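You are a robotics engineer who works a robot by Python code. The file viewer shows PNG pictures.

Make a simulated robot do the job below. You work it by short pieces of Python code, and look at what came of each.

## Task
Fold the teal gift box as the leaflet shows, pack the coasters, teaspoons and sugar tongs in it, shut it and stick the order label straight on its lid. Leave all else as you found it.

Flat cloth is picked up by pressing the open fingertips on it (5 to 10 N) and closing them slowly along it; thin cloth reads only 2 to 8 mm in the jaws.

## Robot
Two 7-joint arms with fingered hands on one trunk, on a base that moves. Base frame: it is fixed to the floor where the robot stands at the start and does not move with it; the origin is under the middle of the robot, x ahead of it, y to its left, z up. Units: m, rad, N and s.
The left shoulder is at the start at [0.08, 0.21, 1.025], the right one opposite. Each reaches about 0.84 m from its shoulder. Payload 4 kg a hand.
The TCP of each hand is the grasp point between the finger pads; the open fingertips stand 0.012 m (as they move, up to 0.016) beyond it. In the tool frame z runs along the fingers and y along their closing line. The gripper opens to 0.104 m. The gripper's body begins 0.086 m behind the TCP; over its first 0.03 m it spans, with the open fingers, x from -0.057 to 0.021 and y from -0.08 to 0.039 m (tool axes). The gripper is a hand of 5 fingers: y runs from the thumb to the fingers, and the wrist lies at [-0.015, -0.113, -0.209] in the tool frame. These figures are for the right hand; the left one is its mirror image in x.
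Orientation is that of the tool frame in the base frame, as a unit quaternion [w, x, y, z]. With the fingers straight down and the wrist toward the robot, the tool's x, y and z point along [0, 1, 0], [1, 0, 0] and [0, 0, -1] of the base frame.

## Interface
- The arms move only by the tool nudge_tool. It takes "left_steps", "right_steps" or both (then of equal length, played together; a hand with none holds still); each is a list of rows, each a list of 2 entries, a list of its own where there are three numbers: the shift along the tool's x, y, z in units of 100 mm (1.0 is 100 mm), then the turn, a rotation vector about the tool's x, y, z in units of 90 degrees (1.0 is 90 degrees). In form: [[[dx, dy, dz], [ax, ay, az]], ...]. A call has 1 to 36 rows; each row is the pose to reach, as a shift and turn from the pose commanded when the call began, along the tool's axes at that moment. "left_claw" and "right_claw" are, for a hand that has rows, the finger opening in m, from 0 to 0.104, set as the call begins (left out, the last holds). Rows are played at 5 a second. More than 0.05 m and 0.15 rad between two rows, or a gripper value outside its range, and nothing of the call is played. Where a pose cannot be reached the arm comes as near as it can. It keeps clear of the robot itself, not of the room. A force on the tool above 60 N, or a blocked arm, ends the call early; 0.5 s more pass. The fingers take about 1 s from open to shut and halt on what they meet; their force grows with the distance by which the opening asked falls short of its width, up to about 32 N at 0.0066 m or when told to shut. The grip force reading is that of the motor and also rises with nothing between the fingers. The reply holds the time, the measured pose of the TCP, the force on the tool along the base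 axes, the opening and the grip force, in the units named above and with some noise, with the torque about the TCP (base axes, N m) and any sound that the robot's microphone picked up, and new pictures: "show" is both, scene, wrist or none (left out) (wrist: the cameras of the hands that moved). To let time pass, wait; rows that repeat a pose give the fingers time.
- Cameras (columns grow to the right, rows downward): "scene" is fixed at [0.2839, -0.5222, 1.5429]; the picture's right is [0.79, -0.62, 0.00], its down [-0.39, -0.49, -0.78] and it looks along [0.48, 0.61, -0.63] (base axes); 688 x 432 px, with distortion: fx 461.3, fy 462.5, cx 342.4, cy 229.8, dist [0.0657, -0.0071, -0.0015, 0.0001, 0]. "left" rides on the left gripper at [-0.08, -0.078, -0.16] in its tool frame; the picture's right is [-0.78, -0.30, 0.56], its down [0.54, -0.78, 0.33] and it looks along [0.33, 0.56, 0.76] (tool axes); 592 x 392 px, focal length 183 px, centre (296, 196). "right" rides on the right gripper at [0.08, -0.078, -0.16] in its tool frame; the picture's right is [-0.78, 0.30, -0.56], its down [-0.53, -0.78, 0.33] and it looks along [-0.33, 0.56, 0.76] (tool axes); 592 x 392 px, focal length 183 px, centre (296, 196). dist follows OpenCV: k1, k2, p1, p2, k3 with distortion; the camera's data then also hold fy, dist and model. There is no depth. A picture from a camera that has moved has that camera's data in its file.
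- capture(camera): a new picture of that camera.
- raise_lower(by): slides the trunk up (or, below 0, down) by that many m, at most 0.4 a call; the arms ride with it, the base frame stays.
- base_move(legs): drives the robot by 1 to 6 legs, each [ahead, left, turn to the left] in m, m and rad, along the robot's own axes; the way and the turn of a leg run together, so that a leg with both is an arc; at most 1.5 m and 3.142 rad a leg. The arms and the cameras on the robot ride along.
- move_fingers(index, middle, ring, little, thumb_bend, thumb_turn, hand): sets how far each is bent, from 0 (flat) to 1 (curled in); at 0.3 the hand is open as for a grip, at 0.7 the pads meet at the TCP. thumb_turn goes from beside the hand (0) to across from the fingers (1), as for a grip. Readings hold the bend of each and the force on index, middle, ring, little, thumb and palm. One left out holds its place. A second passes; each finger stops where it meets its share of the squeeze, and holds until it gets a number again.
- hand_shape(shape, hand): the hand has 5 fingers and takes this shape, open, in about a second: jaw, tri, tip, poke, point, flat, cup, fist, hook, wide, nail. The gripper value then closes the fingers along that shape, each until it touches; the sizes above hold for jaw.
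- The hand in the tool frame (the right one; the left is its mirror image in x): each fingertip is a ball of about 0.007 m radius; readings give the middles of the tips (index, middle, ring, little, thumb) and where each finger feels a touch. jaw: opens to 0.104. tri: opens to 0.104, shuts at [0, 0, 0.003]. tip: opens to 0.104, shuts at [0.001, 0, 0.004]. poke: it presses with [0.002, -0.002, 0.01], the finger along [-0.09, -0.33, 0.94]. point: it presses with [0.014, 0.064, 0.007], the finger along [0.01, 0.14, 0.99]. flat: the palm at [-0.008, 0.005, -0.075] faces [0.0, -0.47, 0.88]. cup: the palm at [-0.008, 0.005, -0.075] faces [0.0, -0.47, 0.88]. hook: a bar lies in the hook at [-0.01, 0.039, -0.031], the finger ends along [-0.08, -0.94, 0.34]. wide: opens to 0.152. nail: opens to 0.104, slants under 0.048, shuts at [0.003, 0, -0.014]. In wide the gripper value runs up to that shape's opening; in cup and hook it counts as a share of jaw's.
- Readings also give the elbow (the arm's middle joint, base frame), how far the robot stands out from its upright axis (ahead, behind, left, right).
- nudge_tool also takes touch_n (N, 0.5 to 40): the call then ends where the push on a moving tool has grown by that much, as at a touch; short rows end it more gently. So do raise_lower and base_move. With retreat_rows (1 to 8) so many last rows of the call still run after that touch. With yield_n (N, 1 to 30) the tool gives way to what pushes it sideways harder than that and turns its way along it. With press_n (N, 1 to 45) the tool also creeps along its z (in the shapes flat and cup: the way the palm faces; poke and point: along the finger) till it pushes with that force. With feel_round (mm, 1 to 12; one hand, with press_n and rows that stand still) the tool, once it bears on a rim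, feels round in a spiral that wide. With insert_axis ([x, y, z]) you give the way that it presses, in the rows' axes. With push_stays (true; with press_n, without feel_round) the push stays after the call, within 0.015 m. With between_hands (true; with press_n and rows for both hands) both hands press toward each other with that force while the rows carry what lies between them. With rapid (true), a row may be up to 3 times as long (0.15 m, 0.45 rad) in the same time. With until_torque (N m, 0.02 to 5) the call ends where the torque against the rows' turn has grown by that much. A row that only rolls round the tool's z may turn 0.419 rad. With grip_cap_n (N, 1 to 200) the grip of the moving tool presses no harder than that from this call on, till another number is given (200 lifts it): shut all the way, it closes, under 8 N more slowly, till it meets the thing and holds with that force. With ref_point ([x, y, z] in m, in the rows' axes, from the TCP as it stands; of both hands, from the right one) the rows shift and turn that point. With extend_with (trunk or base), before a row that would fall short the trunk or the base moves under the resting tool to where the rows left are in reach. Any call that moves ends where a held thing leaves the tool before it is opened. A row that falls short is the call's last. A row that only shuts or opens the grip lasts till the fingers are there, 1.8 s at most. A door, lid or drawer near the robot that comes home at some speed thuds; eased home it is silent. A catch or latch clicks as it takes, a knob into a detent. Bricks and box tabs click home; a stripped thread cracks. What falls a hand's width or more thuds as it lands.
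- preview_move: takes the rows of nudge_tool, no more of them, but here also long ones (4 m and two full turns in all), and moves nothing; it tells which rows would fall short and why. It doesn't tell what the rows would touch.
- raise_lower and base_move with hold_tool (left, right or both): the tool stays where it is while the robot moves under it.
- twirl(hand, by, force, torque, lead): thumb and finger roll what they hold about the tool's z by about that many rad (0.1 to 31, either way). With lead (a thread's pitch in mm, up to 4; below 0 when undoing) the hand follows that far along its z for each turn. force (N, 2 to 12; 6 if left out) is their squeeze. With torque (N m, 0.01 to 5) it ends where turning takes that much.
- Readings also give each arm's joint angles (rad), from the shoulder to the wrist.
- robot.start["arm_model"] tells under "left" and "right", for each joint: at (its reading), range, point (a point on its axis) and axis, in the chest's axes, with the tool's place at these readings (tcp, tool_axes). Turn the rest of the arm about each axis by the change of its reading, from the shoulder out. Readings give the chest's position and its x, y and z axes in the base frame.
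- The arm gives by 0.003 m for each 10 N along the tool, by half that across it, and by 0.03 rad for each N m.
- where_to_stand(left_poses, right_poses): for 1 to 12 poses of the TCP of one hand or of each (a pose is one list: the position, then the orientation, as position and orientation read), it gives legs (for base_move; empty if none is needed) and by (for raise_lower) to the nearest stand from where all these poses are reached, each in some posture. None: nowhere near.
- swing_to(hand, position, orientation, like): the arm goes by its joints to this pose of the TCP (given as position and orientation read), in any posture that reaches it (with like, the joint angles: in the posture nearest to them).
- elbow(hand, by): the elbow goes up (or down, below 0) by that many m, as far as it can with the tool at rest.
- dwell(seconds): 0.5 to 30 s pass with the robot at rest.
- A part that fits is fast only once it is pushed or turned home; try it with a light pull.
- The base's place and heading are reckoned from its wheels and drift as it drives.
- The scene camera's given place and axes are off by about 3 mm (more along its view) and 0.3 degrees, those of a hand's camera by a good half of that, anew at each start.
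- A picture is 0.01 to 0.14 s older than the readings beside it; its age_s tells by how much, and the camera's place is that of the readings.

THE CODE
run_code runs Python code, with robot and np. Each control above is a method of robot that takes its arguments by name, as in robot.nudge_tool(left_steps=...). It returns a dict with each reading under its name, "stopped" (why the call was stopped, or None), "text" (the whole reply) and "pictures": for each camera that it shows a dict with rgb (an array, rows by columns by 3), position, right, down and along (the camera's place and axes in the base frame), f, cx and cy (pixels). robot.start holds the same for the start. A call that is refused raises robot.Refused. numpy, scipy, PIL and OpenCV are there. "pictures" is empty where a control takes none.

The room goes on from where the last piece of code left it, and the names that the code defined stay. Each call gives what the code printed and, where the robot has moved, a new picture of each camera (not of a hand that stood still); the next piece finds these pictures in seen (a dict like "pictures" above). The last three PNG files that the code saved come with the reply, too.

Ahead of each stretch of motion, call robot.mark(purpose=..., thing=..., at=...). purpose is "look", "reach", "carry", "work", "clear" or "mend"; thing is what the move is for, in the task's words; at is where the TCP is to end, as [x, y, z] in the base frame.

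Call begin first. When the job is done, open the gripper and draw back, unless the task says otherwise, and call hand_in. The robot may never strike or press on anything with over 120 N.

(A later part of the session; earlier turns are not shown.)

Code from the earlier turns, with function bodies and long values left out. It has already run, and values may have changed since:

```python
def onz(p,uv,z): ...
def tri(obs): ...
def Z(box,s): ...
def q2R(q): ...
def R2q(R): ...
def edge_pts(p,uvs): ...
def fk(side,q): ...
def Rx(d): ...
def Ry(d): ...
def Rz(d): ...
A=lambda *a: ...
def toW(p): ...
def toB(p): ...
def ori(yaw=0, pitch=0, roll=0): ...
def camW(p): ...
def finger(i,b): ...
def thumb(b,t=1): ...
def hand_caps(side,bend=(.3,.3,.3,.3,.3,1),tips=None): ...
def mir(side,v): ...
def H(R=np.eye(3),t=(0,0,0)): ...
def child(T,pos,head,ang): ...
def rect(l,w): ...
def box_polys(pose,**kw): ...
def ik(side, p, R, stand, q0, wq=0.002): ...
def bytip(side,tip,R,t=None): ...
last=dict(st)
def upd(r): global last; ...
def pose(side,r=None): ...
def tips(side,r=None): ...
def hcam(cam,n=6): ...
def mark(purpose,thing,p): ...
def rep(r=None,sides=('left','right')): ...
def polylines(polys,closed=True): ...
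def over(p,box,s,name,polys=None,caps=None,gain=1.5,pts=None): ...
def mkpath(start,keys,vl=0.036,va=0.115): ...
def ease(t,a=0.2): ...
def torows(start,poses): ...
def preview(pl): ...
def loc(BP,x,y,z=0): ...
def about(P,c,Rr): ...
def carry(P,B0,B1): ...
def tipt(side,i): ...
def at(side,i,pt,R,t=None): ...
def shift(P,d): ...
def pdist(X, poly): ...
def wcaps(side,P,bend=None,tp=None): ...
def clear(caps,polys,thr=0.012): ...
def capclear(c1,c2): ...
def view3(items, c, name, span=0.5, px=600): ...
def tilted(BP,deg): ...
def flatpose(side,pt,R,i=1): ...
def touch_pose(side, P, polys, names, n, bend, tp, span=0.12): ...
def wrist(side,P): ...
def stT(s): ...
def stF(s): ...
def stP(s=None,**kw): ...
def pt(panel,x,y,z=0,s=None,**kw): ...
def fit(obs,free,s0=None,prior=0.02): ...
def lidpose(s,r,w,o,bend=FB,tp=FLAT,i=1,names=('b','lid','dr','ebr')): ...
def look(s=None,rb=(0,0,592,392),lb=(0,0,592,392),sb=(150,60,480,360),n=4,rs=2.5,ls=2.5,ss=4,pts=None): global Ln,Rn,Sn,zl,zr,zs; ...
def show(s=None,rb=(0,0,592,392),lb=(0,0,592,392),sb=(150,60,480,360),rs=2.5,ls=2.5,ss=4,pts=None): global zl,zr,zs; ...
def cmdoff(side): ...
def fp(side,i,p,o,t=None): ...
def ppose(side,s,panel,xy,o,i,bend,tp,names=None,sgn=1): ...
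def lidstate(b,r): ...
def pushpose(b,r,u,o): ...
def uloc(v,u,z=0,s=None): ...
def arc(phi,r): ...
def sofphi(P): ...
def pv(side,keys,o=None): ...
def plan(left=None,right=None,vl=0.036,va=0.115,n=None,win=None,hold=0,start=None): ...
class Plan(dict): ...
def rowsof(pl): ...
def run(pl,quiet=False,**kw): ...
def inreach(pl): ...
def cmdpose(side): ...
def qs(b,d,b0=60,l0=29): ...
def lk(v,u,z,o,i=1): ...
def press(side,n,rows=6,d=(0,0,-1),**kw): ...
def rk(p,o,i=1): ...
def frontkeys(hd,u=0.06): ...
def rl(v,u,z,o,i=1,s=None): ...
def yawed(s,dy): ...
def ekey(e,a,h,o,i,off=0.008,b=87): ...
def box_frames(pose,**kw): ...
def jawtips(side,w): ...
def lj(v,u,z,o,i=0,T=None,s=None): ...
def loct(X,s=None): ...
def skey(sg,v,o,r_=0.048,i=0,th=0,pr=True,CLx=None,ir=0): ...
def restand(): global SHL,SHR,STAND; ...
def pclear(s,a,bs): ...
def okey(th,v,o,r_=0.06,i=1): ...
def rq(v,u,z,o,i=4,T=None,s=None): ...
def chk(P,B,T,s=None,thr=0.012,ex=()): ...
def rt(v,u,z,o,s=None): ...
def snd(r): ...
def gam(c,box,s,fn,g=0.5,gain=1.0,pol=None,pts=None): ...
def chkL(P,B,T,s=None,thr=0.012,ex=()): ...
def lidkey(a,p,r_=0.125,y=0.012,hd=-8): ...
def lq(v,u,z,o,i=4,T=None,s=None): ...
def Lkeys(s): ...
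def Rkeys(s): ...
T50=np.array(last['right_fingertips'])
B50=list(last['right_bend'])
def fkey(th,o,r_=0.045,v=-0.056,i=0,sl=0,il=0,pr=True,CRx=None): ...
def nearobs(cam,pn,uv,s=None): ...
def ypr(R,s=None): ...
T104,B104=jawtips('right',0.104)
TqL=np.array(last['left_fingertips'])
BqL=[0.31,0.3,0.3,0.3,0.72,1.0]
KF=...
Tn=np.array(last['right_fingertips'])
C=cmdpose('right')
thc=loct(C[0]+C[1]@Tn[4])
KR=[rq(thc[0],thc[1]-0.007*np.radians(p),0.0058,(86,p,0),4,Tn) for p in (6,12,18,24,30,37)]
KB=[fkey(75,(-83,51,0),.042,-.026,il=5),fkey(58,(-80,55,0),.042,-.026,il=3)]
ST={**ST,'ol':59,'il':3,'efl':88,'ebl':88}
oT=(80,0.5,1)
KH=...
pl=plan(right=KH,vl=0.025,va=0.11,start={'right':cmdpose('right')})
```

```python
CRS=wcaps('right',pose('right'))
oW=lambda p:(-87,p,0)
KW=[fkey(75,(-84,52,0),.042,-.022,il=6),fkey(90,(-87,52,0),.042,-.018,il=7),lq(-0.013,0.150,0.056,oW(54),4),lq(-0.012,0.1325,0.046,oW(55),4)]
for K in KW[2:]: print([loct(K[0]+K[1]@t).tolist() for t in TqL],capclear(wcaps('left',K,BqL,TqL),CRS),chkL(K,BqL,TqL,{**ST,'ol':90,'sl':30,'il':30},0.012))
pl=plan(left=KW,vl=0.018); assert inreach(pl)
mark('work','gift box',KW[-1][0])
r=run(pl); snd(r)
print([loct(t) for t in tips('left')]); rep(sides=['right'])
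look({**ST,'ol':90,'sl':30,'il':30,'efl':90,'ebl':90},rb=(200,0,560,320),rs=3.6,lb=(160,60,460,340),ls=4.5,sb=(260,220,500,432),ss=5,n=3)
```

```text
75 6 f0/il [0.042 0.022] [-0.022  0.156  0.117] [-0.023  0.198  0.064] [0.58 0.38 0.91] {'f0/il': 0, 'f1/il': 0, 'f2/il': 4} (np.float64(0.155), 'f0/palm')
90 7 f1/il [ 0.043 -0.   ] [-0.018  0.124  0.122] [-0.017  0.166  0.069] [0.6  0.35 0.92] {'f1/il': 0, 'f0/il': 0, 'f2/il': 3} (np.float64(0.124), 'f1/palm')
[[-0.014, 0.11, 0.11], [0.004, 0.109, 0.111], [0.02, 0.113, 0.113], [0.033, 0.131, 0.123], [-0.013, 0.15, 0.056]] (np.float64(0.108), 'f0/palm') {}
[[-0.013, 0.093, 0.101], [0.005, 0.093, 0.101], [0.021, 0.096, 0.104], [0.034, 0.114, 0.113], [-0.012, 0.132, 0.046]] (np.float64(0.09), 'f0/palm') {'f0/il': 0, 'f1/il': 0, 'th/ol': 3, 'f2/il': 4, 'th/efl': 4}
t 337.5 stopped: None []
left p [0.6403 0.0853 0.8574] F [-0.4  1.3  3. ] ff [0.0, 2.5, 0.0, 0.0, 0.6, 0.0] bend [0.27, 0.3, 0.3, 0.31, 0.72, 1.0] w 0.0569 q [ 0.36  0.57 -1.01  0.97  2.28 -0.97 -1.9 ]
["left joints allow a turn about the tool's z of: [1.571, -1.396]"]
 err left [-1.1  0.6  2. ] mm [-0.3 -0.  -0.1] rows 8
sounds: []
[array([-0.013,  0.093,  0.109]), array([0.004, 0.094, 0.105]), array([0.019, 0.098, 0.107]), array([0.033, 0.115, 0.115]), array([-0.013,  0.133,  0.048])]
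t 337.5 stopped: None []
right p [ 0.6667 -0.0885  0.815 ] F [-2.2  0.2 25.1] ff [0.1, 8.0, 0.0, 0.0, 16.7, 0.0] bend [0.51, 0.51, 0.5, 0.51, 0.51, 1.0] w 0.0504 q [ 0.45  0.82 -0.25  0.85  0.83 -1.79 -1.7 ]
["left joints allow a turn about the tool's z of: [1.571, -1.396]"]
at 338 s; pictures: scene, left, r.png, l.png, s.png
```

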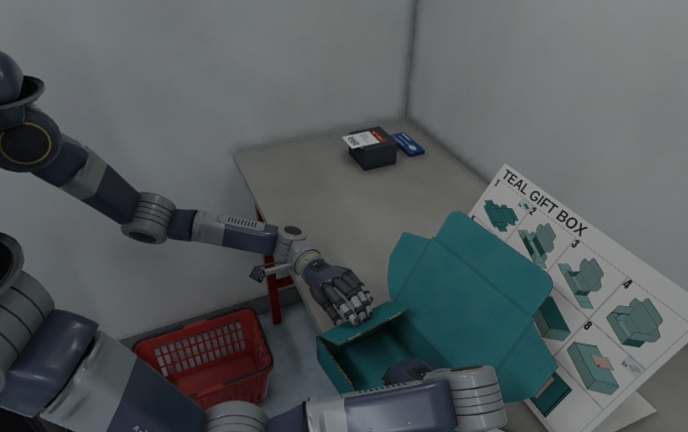

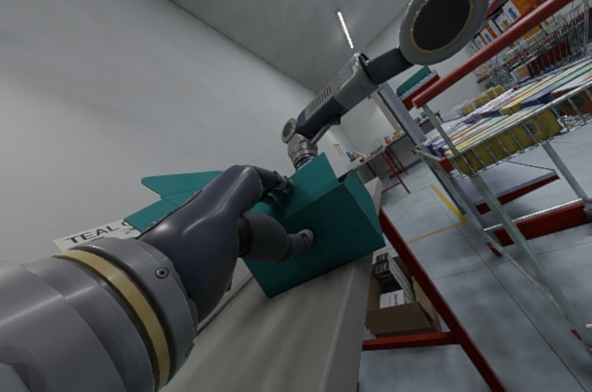

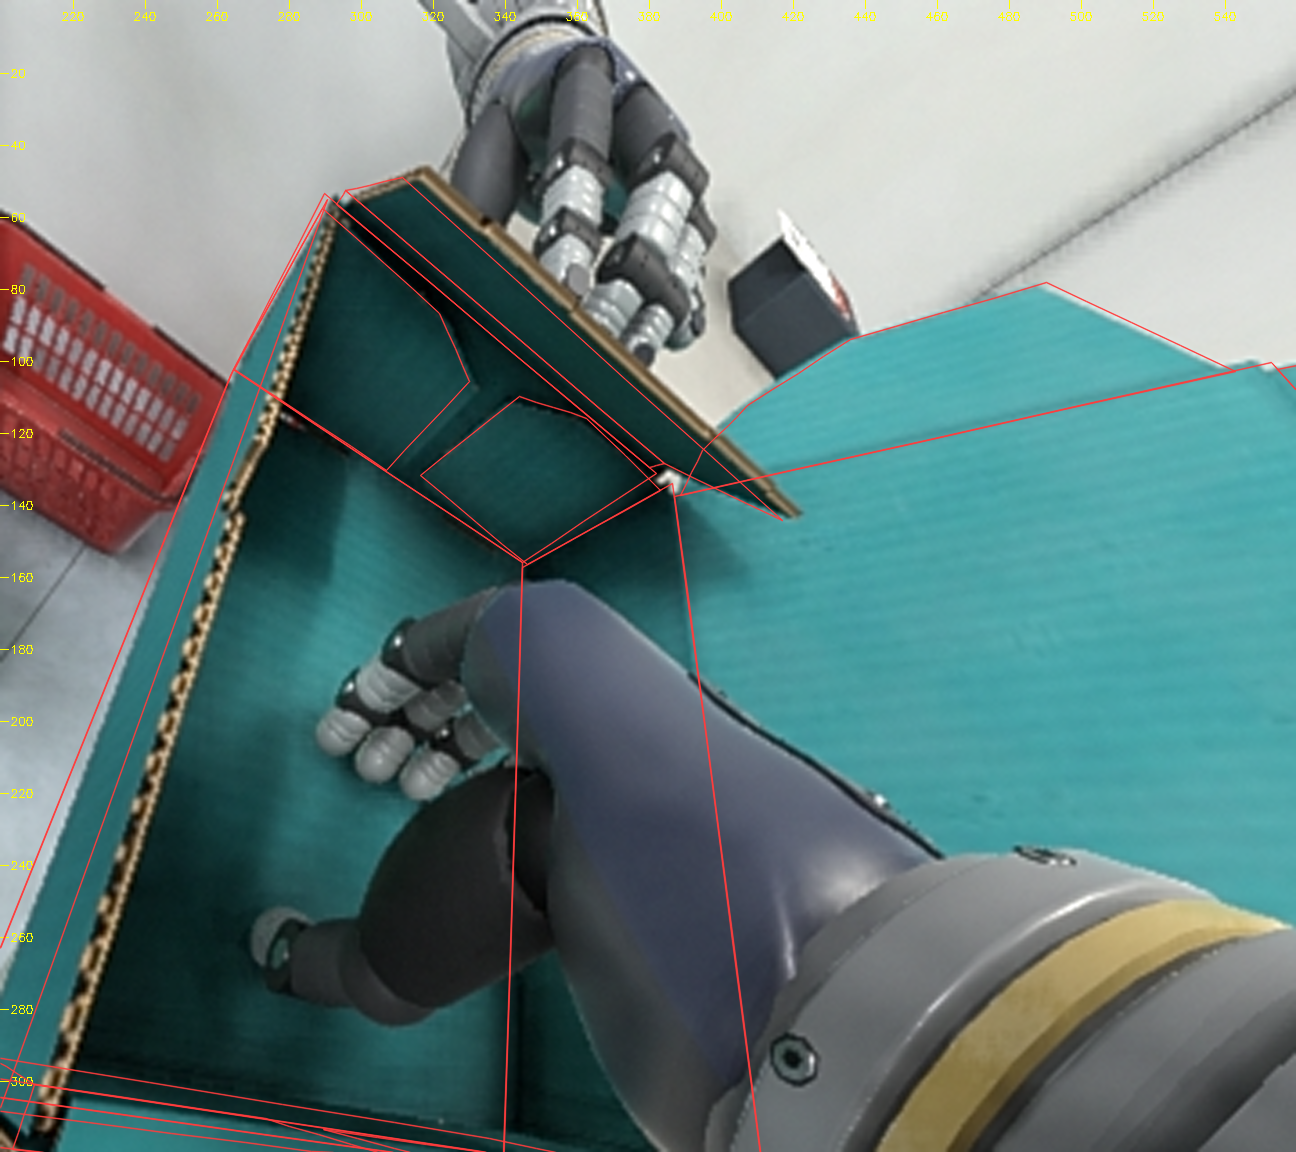

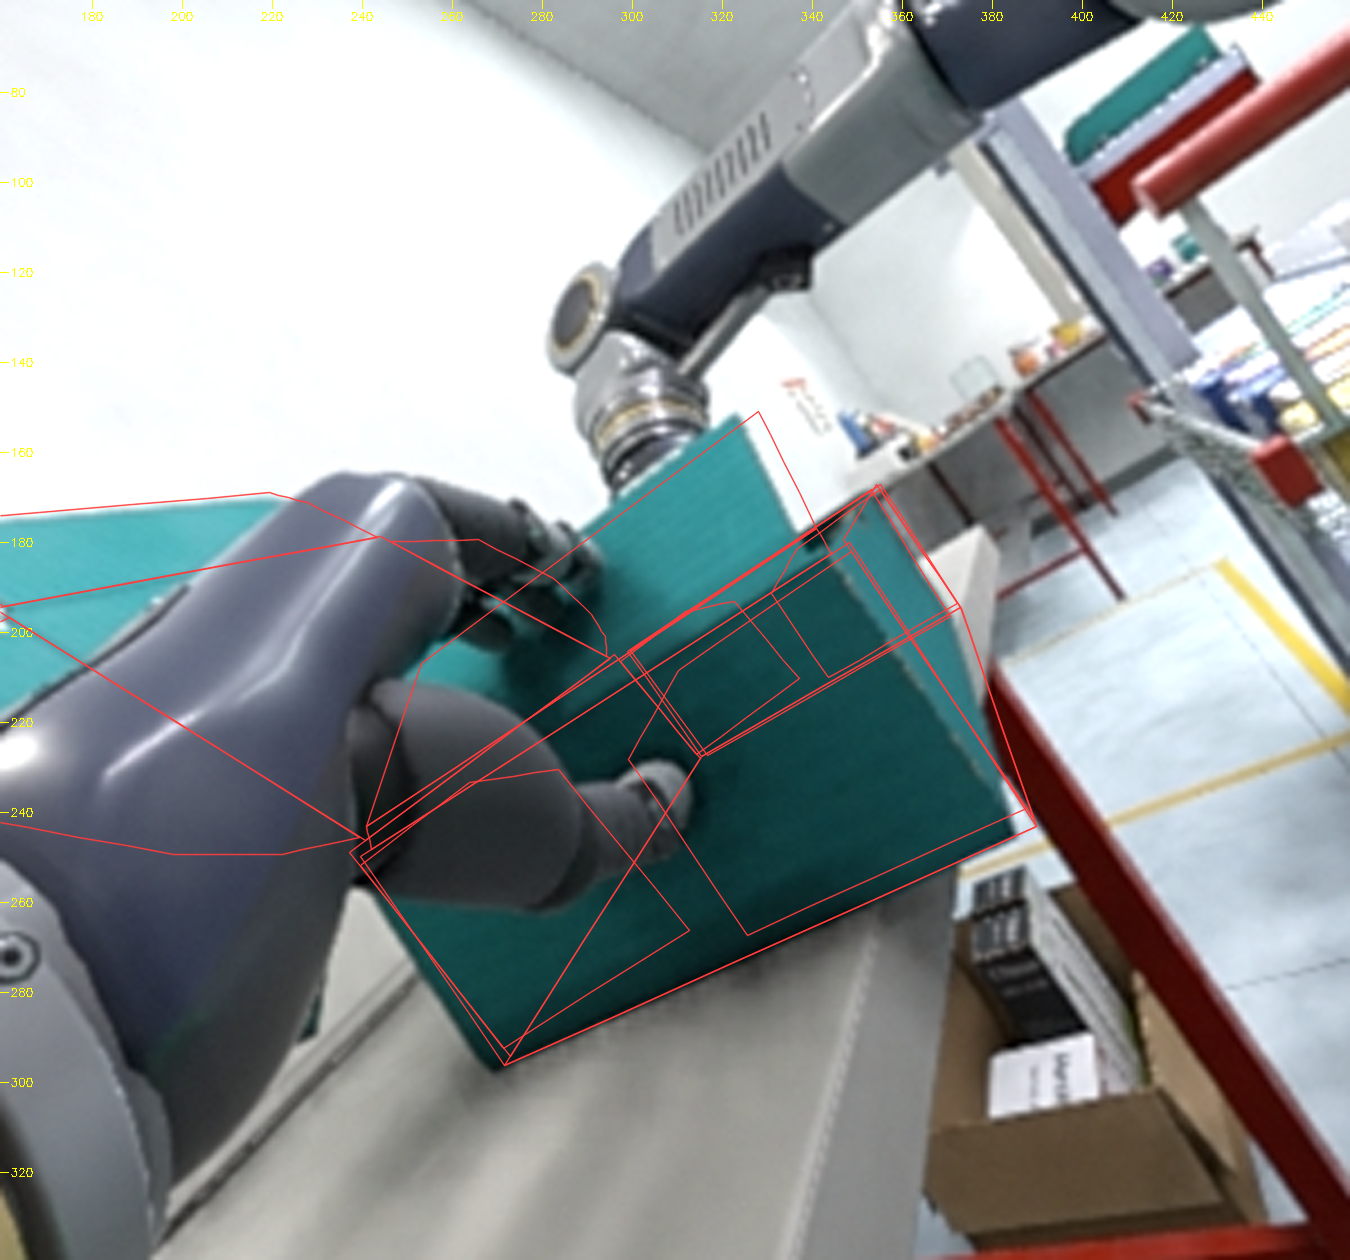

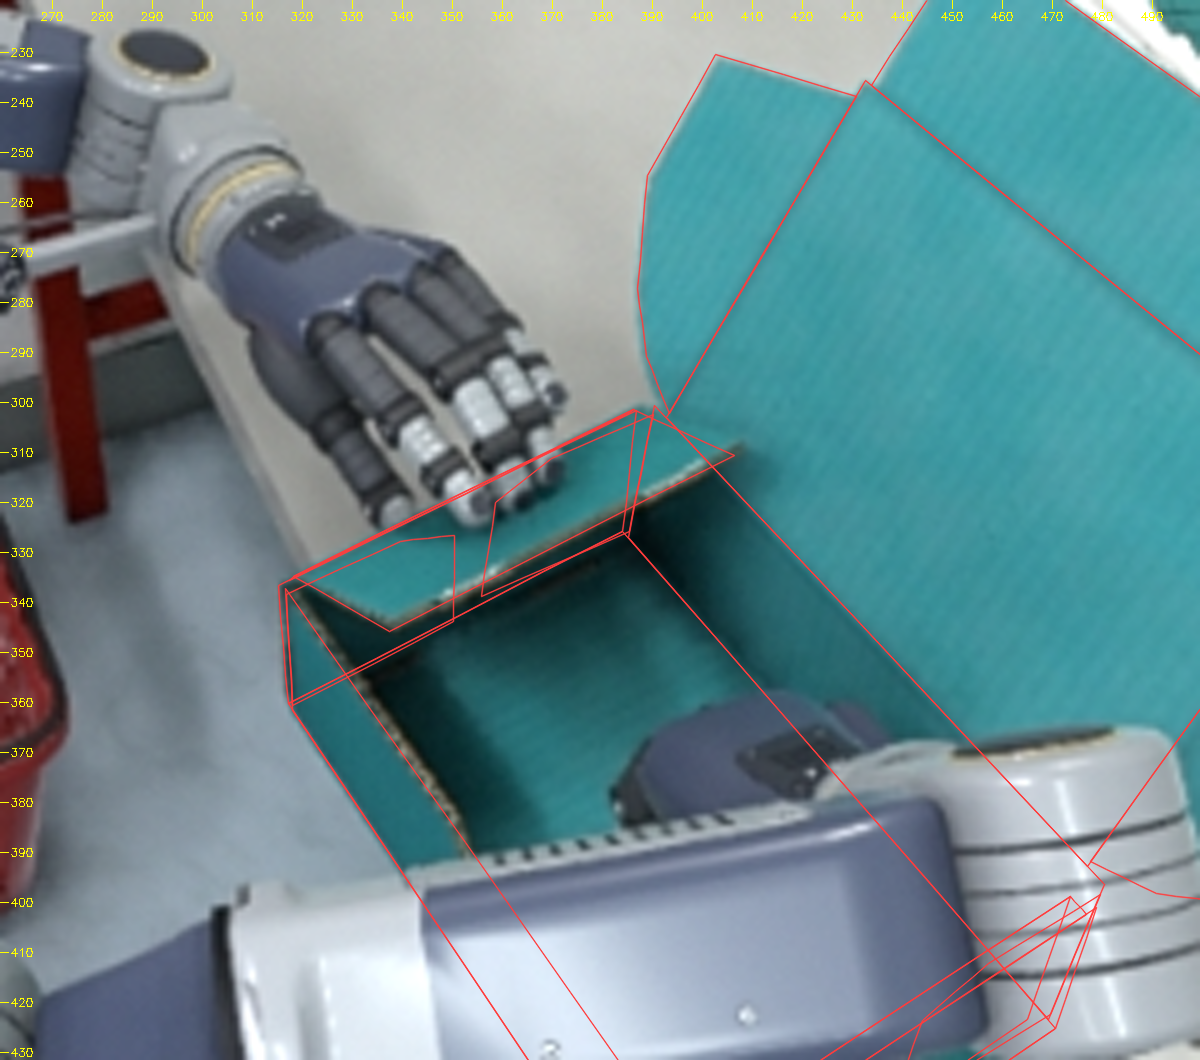

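```python
KW=[lq(-0.012,0.132,0.046,oW(45),4),lq(-0.012,0.1318,0.044,oW(33),4),lq(-0.012,0.1316,0.040,oW(19),4),lq(-0.012,0.1315,0.033,oW(3),4)]
for K in KW: print([loct(K[0]+K[1]@t).tolist() for t in TqL[:4]],capclear(wcaps('left',K,BqL,TqL),CRS),chkL(K,BqL,TqL,{**ST,'ol':90,'sl':90,'il':90},0.012))
pl=plan(left=KW,vl=0.018,va=0.1,start={'left':cmdpose('left')}); assert inreach(pl)
mark('work','gift box',KW[-1][0])
r=run(pl); snd(r)
print([loct(t) for t in tips('left')]); rep(sides=['right'])
look({**ST,'ol':90,'sl':68,'il':68,'efl':90,'ebl':90},rb=(200,0,480,260),rs=4.6,lb=(160,60,460,340),ls=4.5,sb=(260,220,500,432),ss=5,n=3)
```

```text
[[-0.013, 0.084, 0.093], [0.005, 0.083, 0.094], [0.021, 0.086, 0.096], [0.035, 0.103, 0.108]] (np.float64(0.08), 'f0/palm') {'th/ol': 2, 'th/efl': 4, 'th/il': 10}
[[-0.012, 0.075, 0.08], [0.006, 0.074, 0.08], [0.022, 0.076, 0.083], [0.036, 0.09, 0.098]] (np.float64(0.072), 'f0/palm') {'th/ol': 2, 'th/efl': 3, 'th/il': 9}
[[-0.012, 0.068, 0.061], [0.006, 0.067, 0.061], [0.022, 0.068, 0.064], [0.036, 0.078, 0.082]] (np.float64(0.066), 'f0/f0') {'th/ol': 2, 'th/efl': 3, 'th/il': 9}
[[-0.012, 0.064, 0.036], [0.006, 0.064, 0.035], [0.022, 0.064, 0.039], [0.037, 0.069, 0.058]] (np.float64(0.063), 'f0/f0') {'th/ol': 2, 'th/efl': 3, 'th/il': 9, 'th/sl': 10}
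t 340.5 stopped: None []
left p [0.6405 0.0821 0.8404] F [-1.4  6.2  6.2] ff [2.7, 0.0, 0.0, 0.1, 8.6, 0.0] bend [0.34, 0.31, 0.3, 0.31, 0.65, 1.0] w 0.042 q [ 0.2   1.21 -1.62  1.14  1.61 -0.76 -0.57]
["left joints allow a turn about the tool's z of: [1.047, -0.175]"]
 err left [-2.2  4.3  4. ] mm [ 0.4 -0.2  0.4] rows 12
sounds: []
[array([-0.009,  0.074,  0.038]), array([0.005, 0.07 , 0.039]), array([0.021, 0.069, 0.043]), array([0.035, 0.073, 0.062]), array([-0.012,  0.13 ,  0.04 ])]
t 340.5 stopped: None []
right p [ 0.6664 -0.0889  0.8154] F [-3.3 -1.9 24.2] ff [0.0, 11.5, 0.1, 0.0, 13.5, 0.1] bend [0.51, 0.5, 0.5, 0.51, 0.5, 1.0] w 0.0506 q [ 0.46  0.82 -0.25  0.84  0.83 -1.79 -1.7 ]
["left joints allow a turn about the tool's z of: [1.047, -0.175]"]
at 341 s; pictures: scene, left, r.png, l.png, s.png
```

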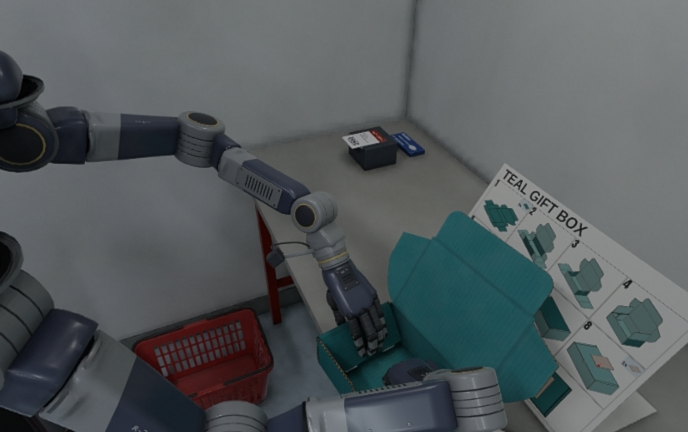

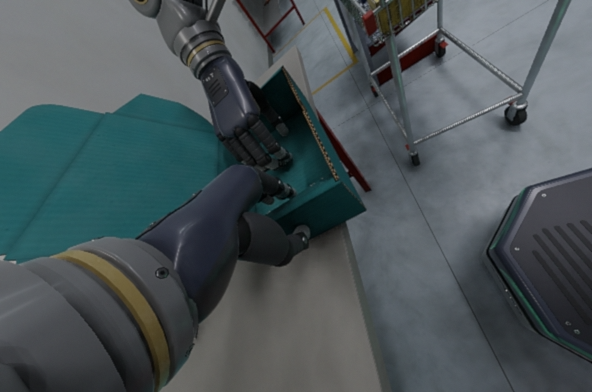

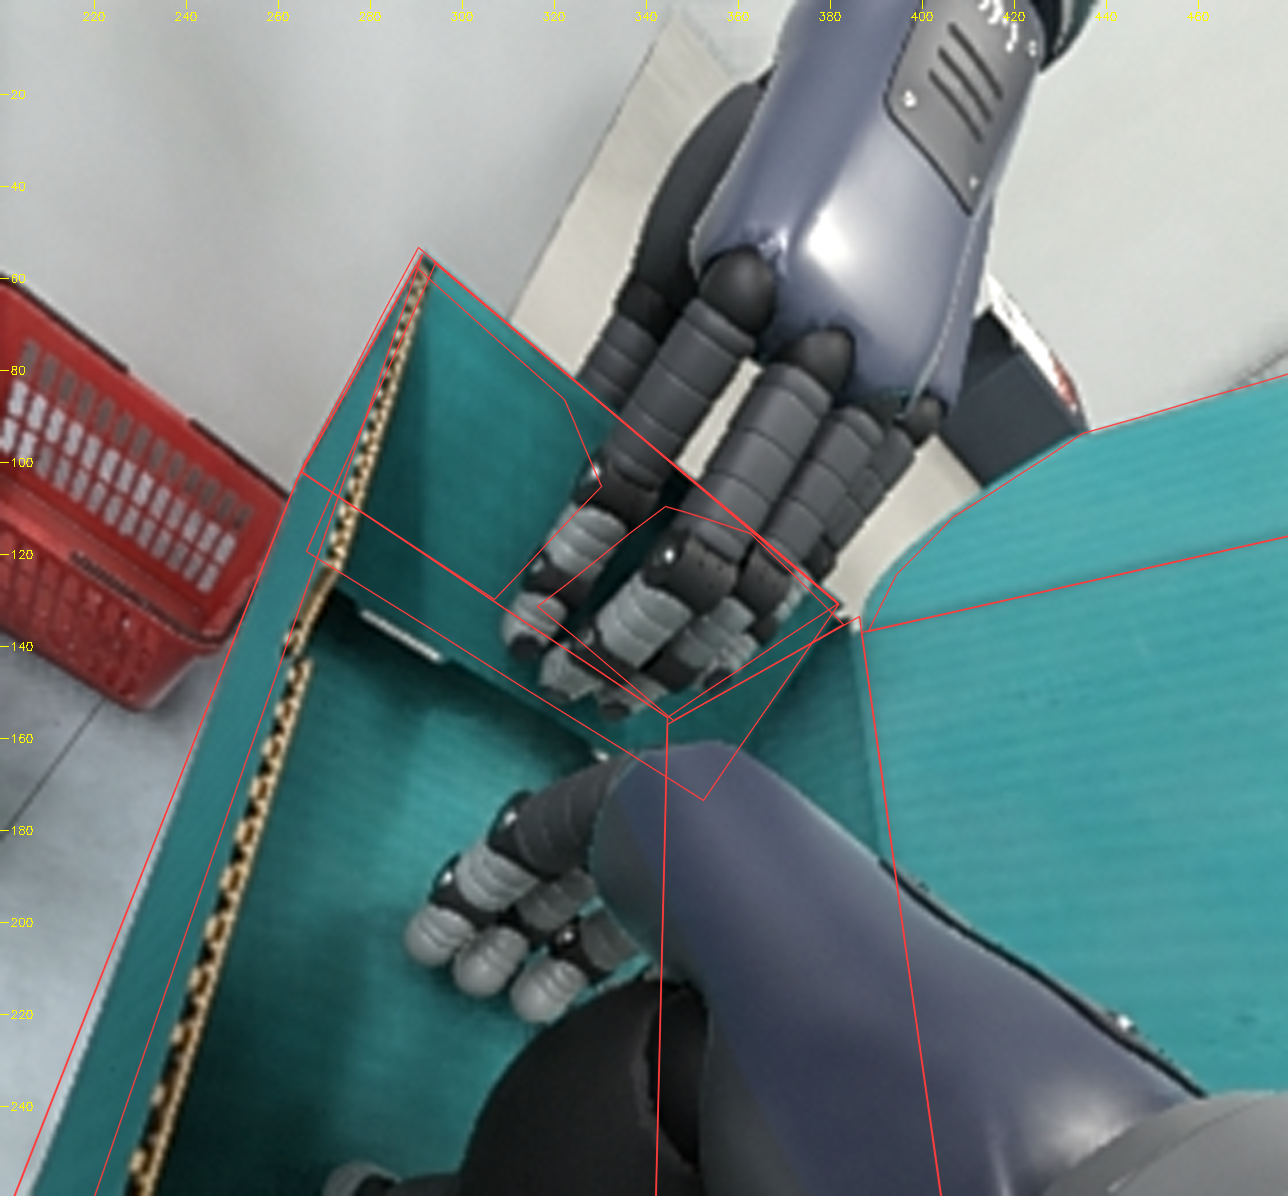

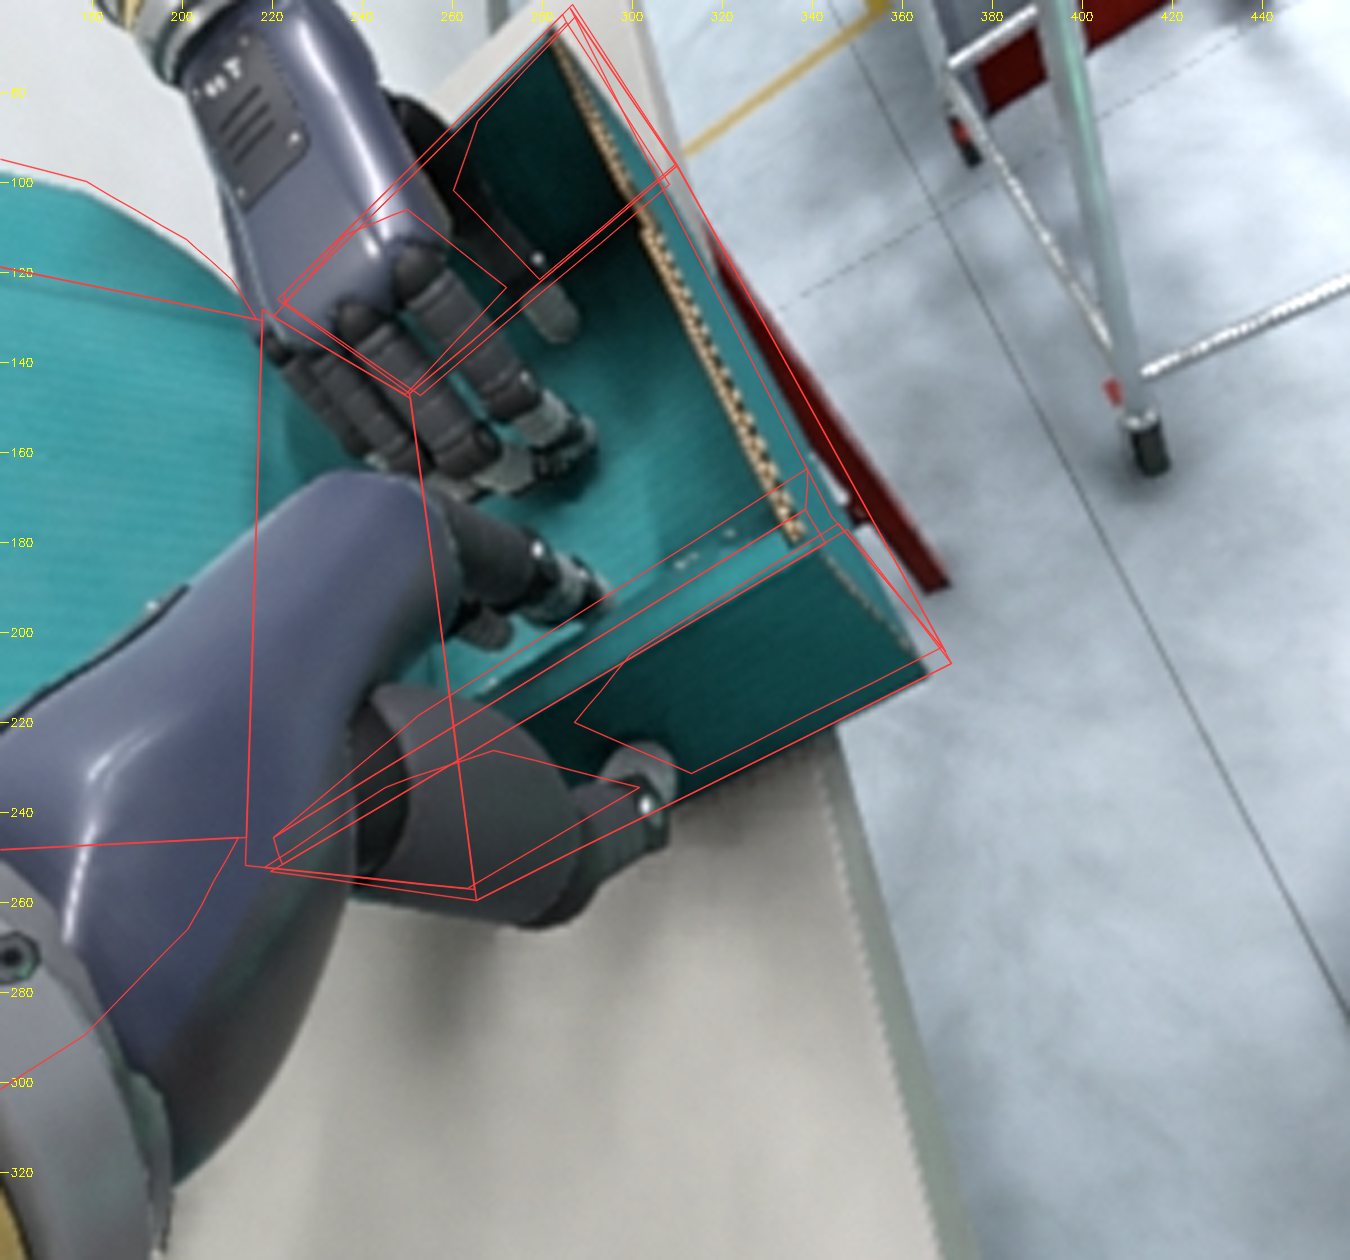

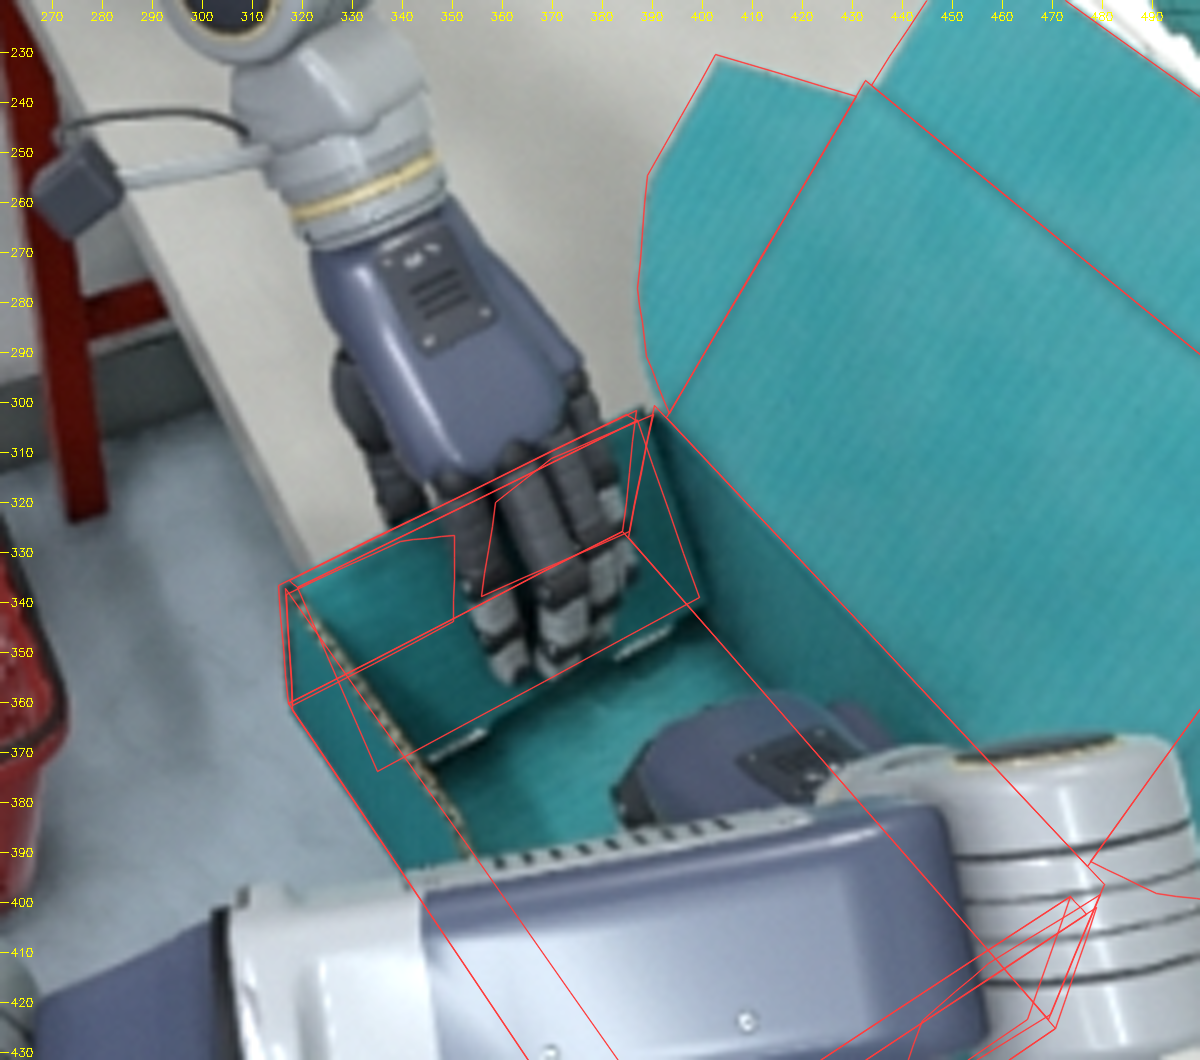

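```python
KP=[rt(-0.008,0.1225,0.030,(-88,2,0)),rt(-0.008,0.1215,0.021,(-89,0,0))]
pl=plan(left=KP,n=6,start={'left':cmdpose('left')}); assert inreach(pl)
mark('work','gift box',KP[-1][0])
r=run(pl,left_claw=0.016); snd(r)
print([loct(t) for t in tips('left')],ypr(pose('left')[1])); rep(sides=['right'])
look({**ST,'ol':90,'sl':88,'il':86,'efl':90,'ebl':90},rb=(240,20,440,200),rs=6.4,lb=(160,60,460,340),ls=4.5,sb=(290,270,450,400),ss=8,n=4)
```

```text
t 342.3 stopped: None []
left p [0.6432 0.0773 0.8228] F [ 0.3 -0.9  0.9] ff [1.7, 0.0, 0.0, 0.0, 0.1, 0.1] bend [0.35, 0.35, 0.38, 0.38, 0.65, 1.0] w 0.0617 q [ 0.15  1.19 -1.61  1.07  1.62 -0.78 -0.66]
["left joints allow a turn about the tool's z of: [0.873, -0.175]"]
 err left [-0.2  0.4  1.6] mm [-0.4 -1.3 -0.4] rows 6
sounds: []
[array([-0.013,  0.072,  0.018]), array([0.004, 0.069, 0.02 ]), array([0.019, 0.072, 0.024]), array([0.035, 0.072, 0.04 ]), array([-0.009,  0.134,  0.021])] [-89.4   0.6   1.2]
t 342.3 stopped: None []
right p [ 0.6671 -0.0891  0.8152] F [-4.3 -0.7 25.8] ff [0.0, 9.8, 0.0, 0.0, 15.4, 0.1] bend [0.51, 0.5, 0.5, 0.51, 0.5, 1.0] w 0.0509 q [ 0.46  0.82 -0.25  0.85  0.83 -1.79 -1.7 ]
["left joints allow a turn about the tool's z of: [0.873, -0.175]"]
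at 346 s; pictures: scene, left, r.png, l.png, s.png
```

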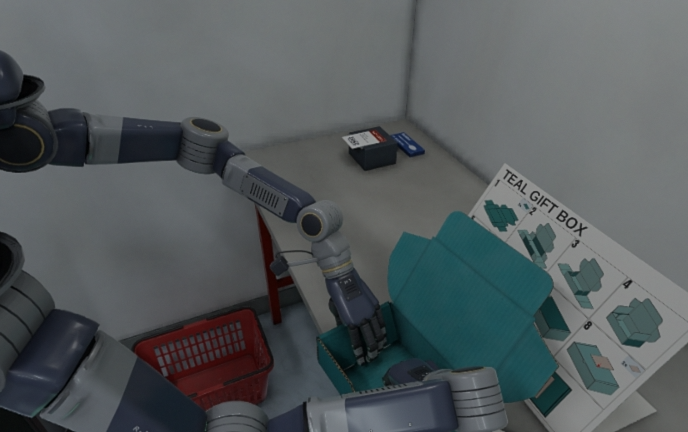

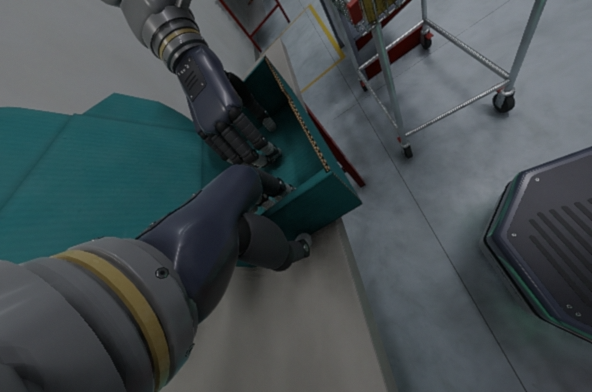

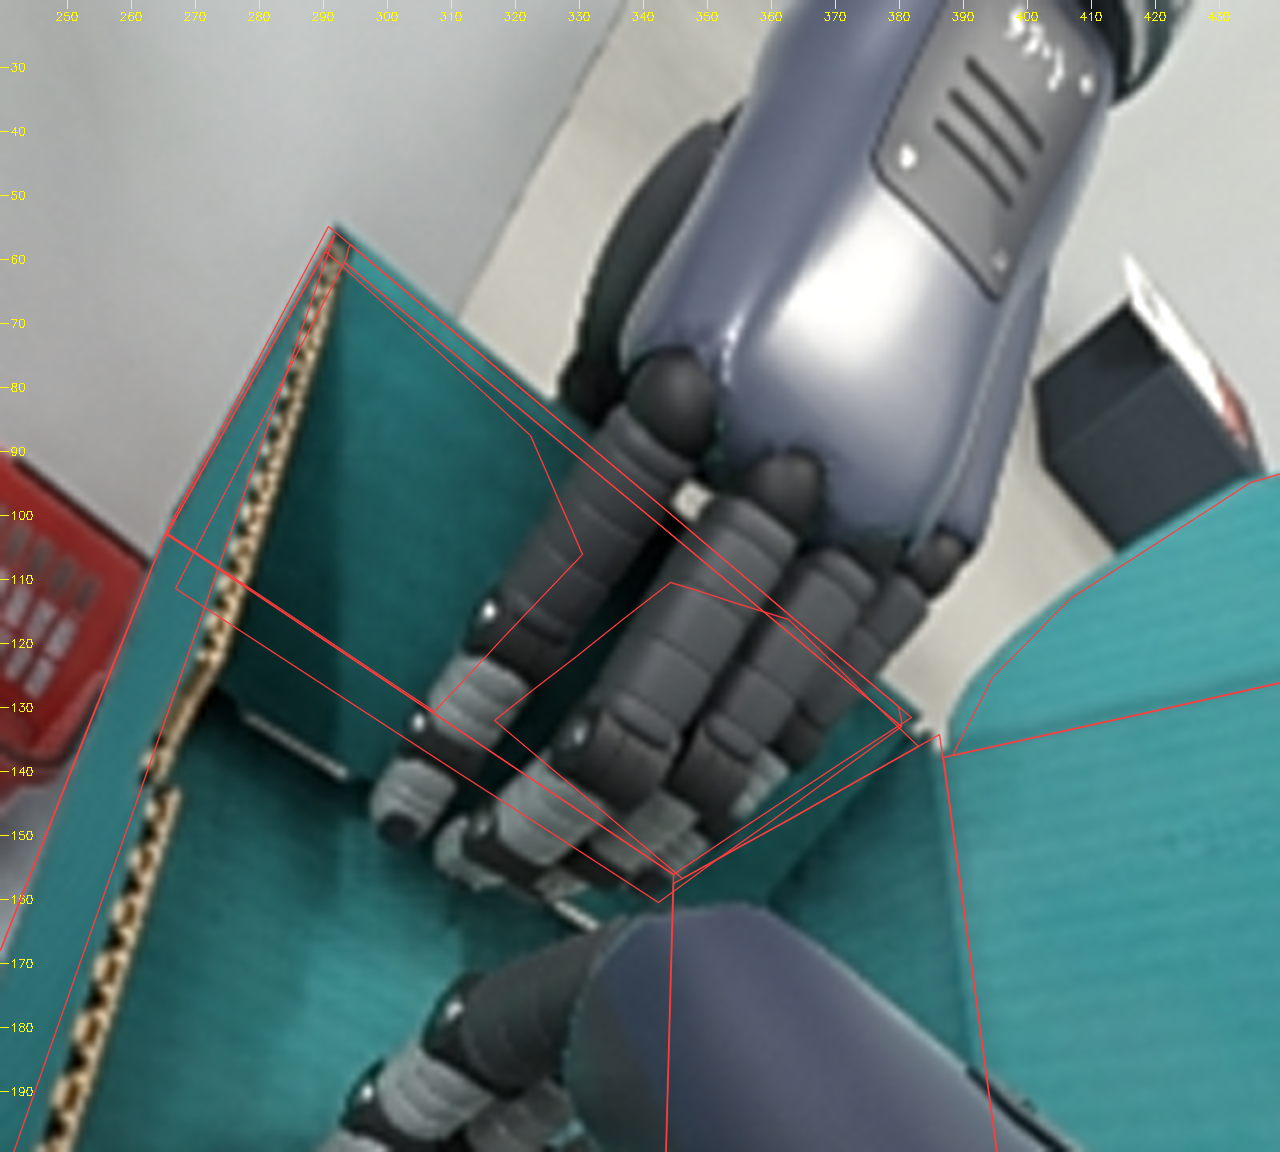

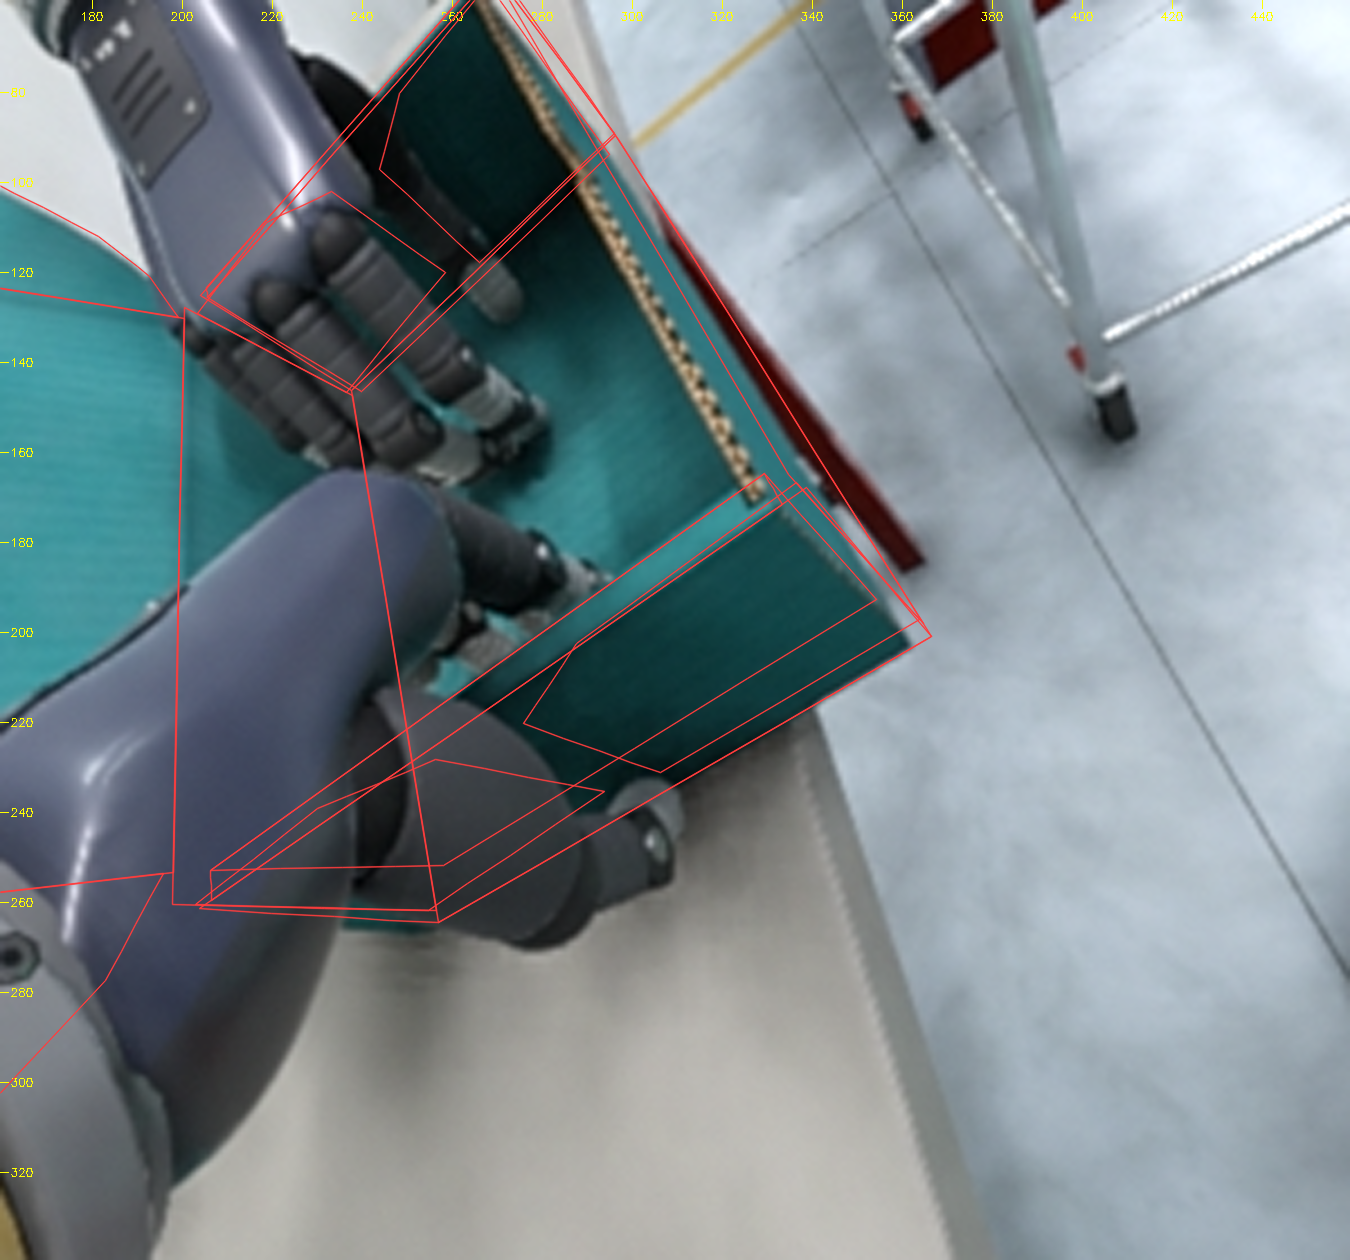

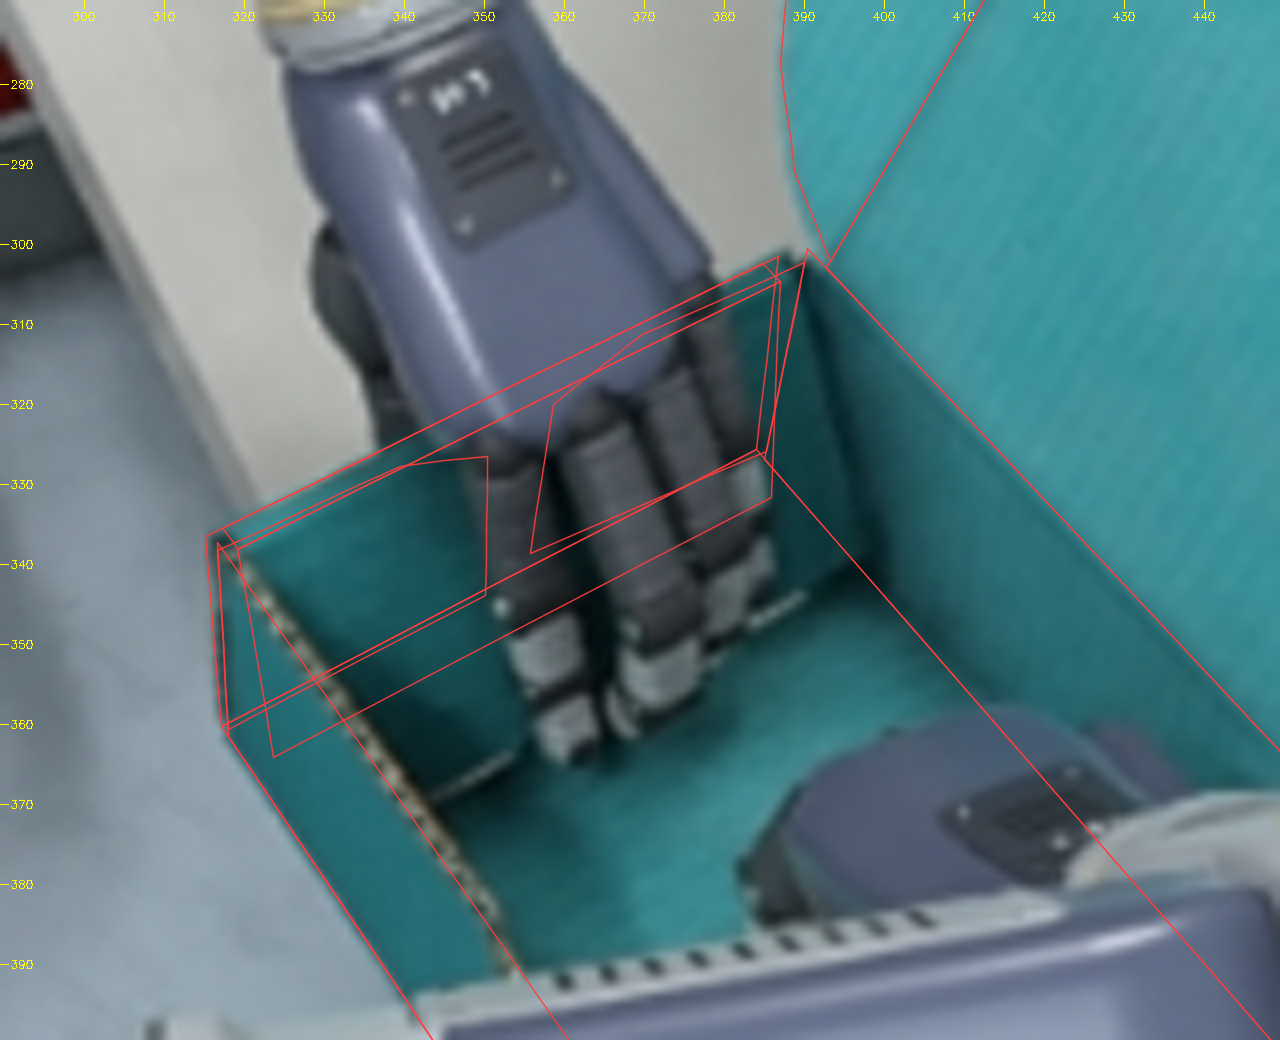

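```python
KP=[rt(-0.008,0.1195,0.022,(-89,0,0))]
pl=plan(left=KP,n=3,hold=5,start={'left':cmdpose('left')}); assert inreach(pl)
mark('work','gift box',KP[-1][0])
r=run(pl,left_claw=0.0); snd(r)
print([loct(t) for t in tips('left')],ypr(pose('left')[1])); rep(sides=['right'])
look({**ST,'ol':90,'sl':88,'il':86,'efl':90,'ebl':90},rb=(240,20,440,200),rs=6.4,lb=(160,60,460,340),ls=4.5,sb=(290,270,450,400),ss=8,n=4)
```

```text
t 350.2 stopped: None []
left p [0.6417 0.0777 0.8209] F [-1.   6.3 -0.7] ff [1.7, 0.1, 0.0, 0.0, 8.6, 0.1] bend [0.38, 0.39, 0.4, 0.38, 0.65, 1.0] w 0.055 q [ 0.14  1.19 -1.61  1.06  1.62 -0.79 -0.63]
["left joints allow a turn about the tool's z of: [0.873, -0.175]"]
 err left [-1.9  2.8 -1.3] mm [-0.1 -0.2  0.5] rows 8
sounds: []
[array([-0.014,  0.076,  0.015]), array([0.003, 0.076, 0.017]), array([0.018, 0.076, 0.021]), array([0.035, 0.074, 0.036]), array([-0.01 ,  0.128,  0.02 ])] [-88.5   0.1   0.2]
t 350.2 stopped: None []
right p [ 0.6675 -0.088   0.8151] F [-3.1 -0.3 24.7] ff [0.0, 10.0, 0.1, 0.0, 14.6, 0.1] bend [0.51, 0.51, 0.5, 0.51, 0.5, 1.0] w 0.0504 q [ 0.46  0.82 -0.25  0.84  0.83 -1.79 -1.71]
["left joints allow a turn about the tool's z of: [0.873, -0.175]"]
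at 351 s; pictures: scene, left, r.png, l.png, s.png
```

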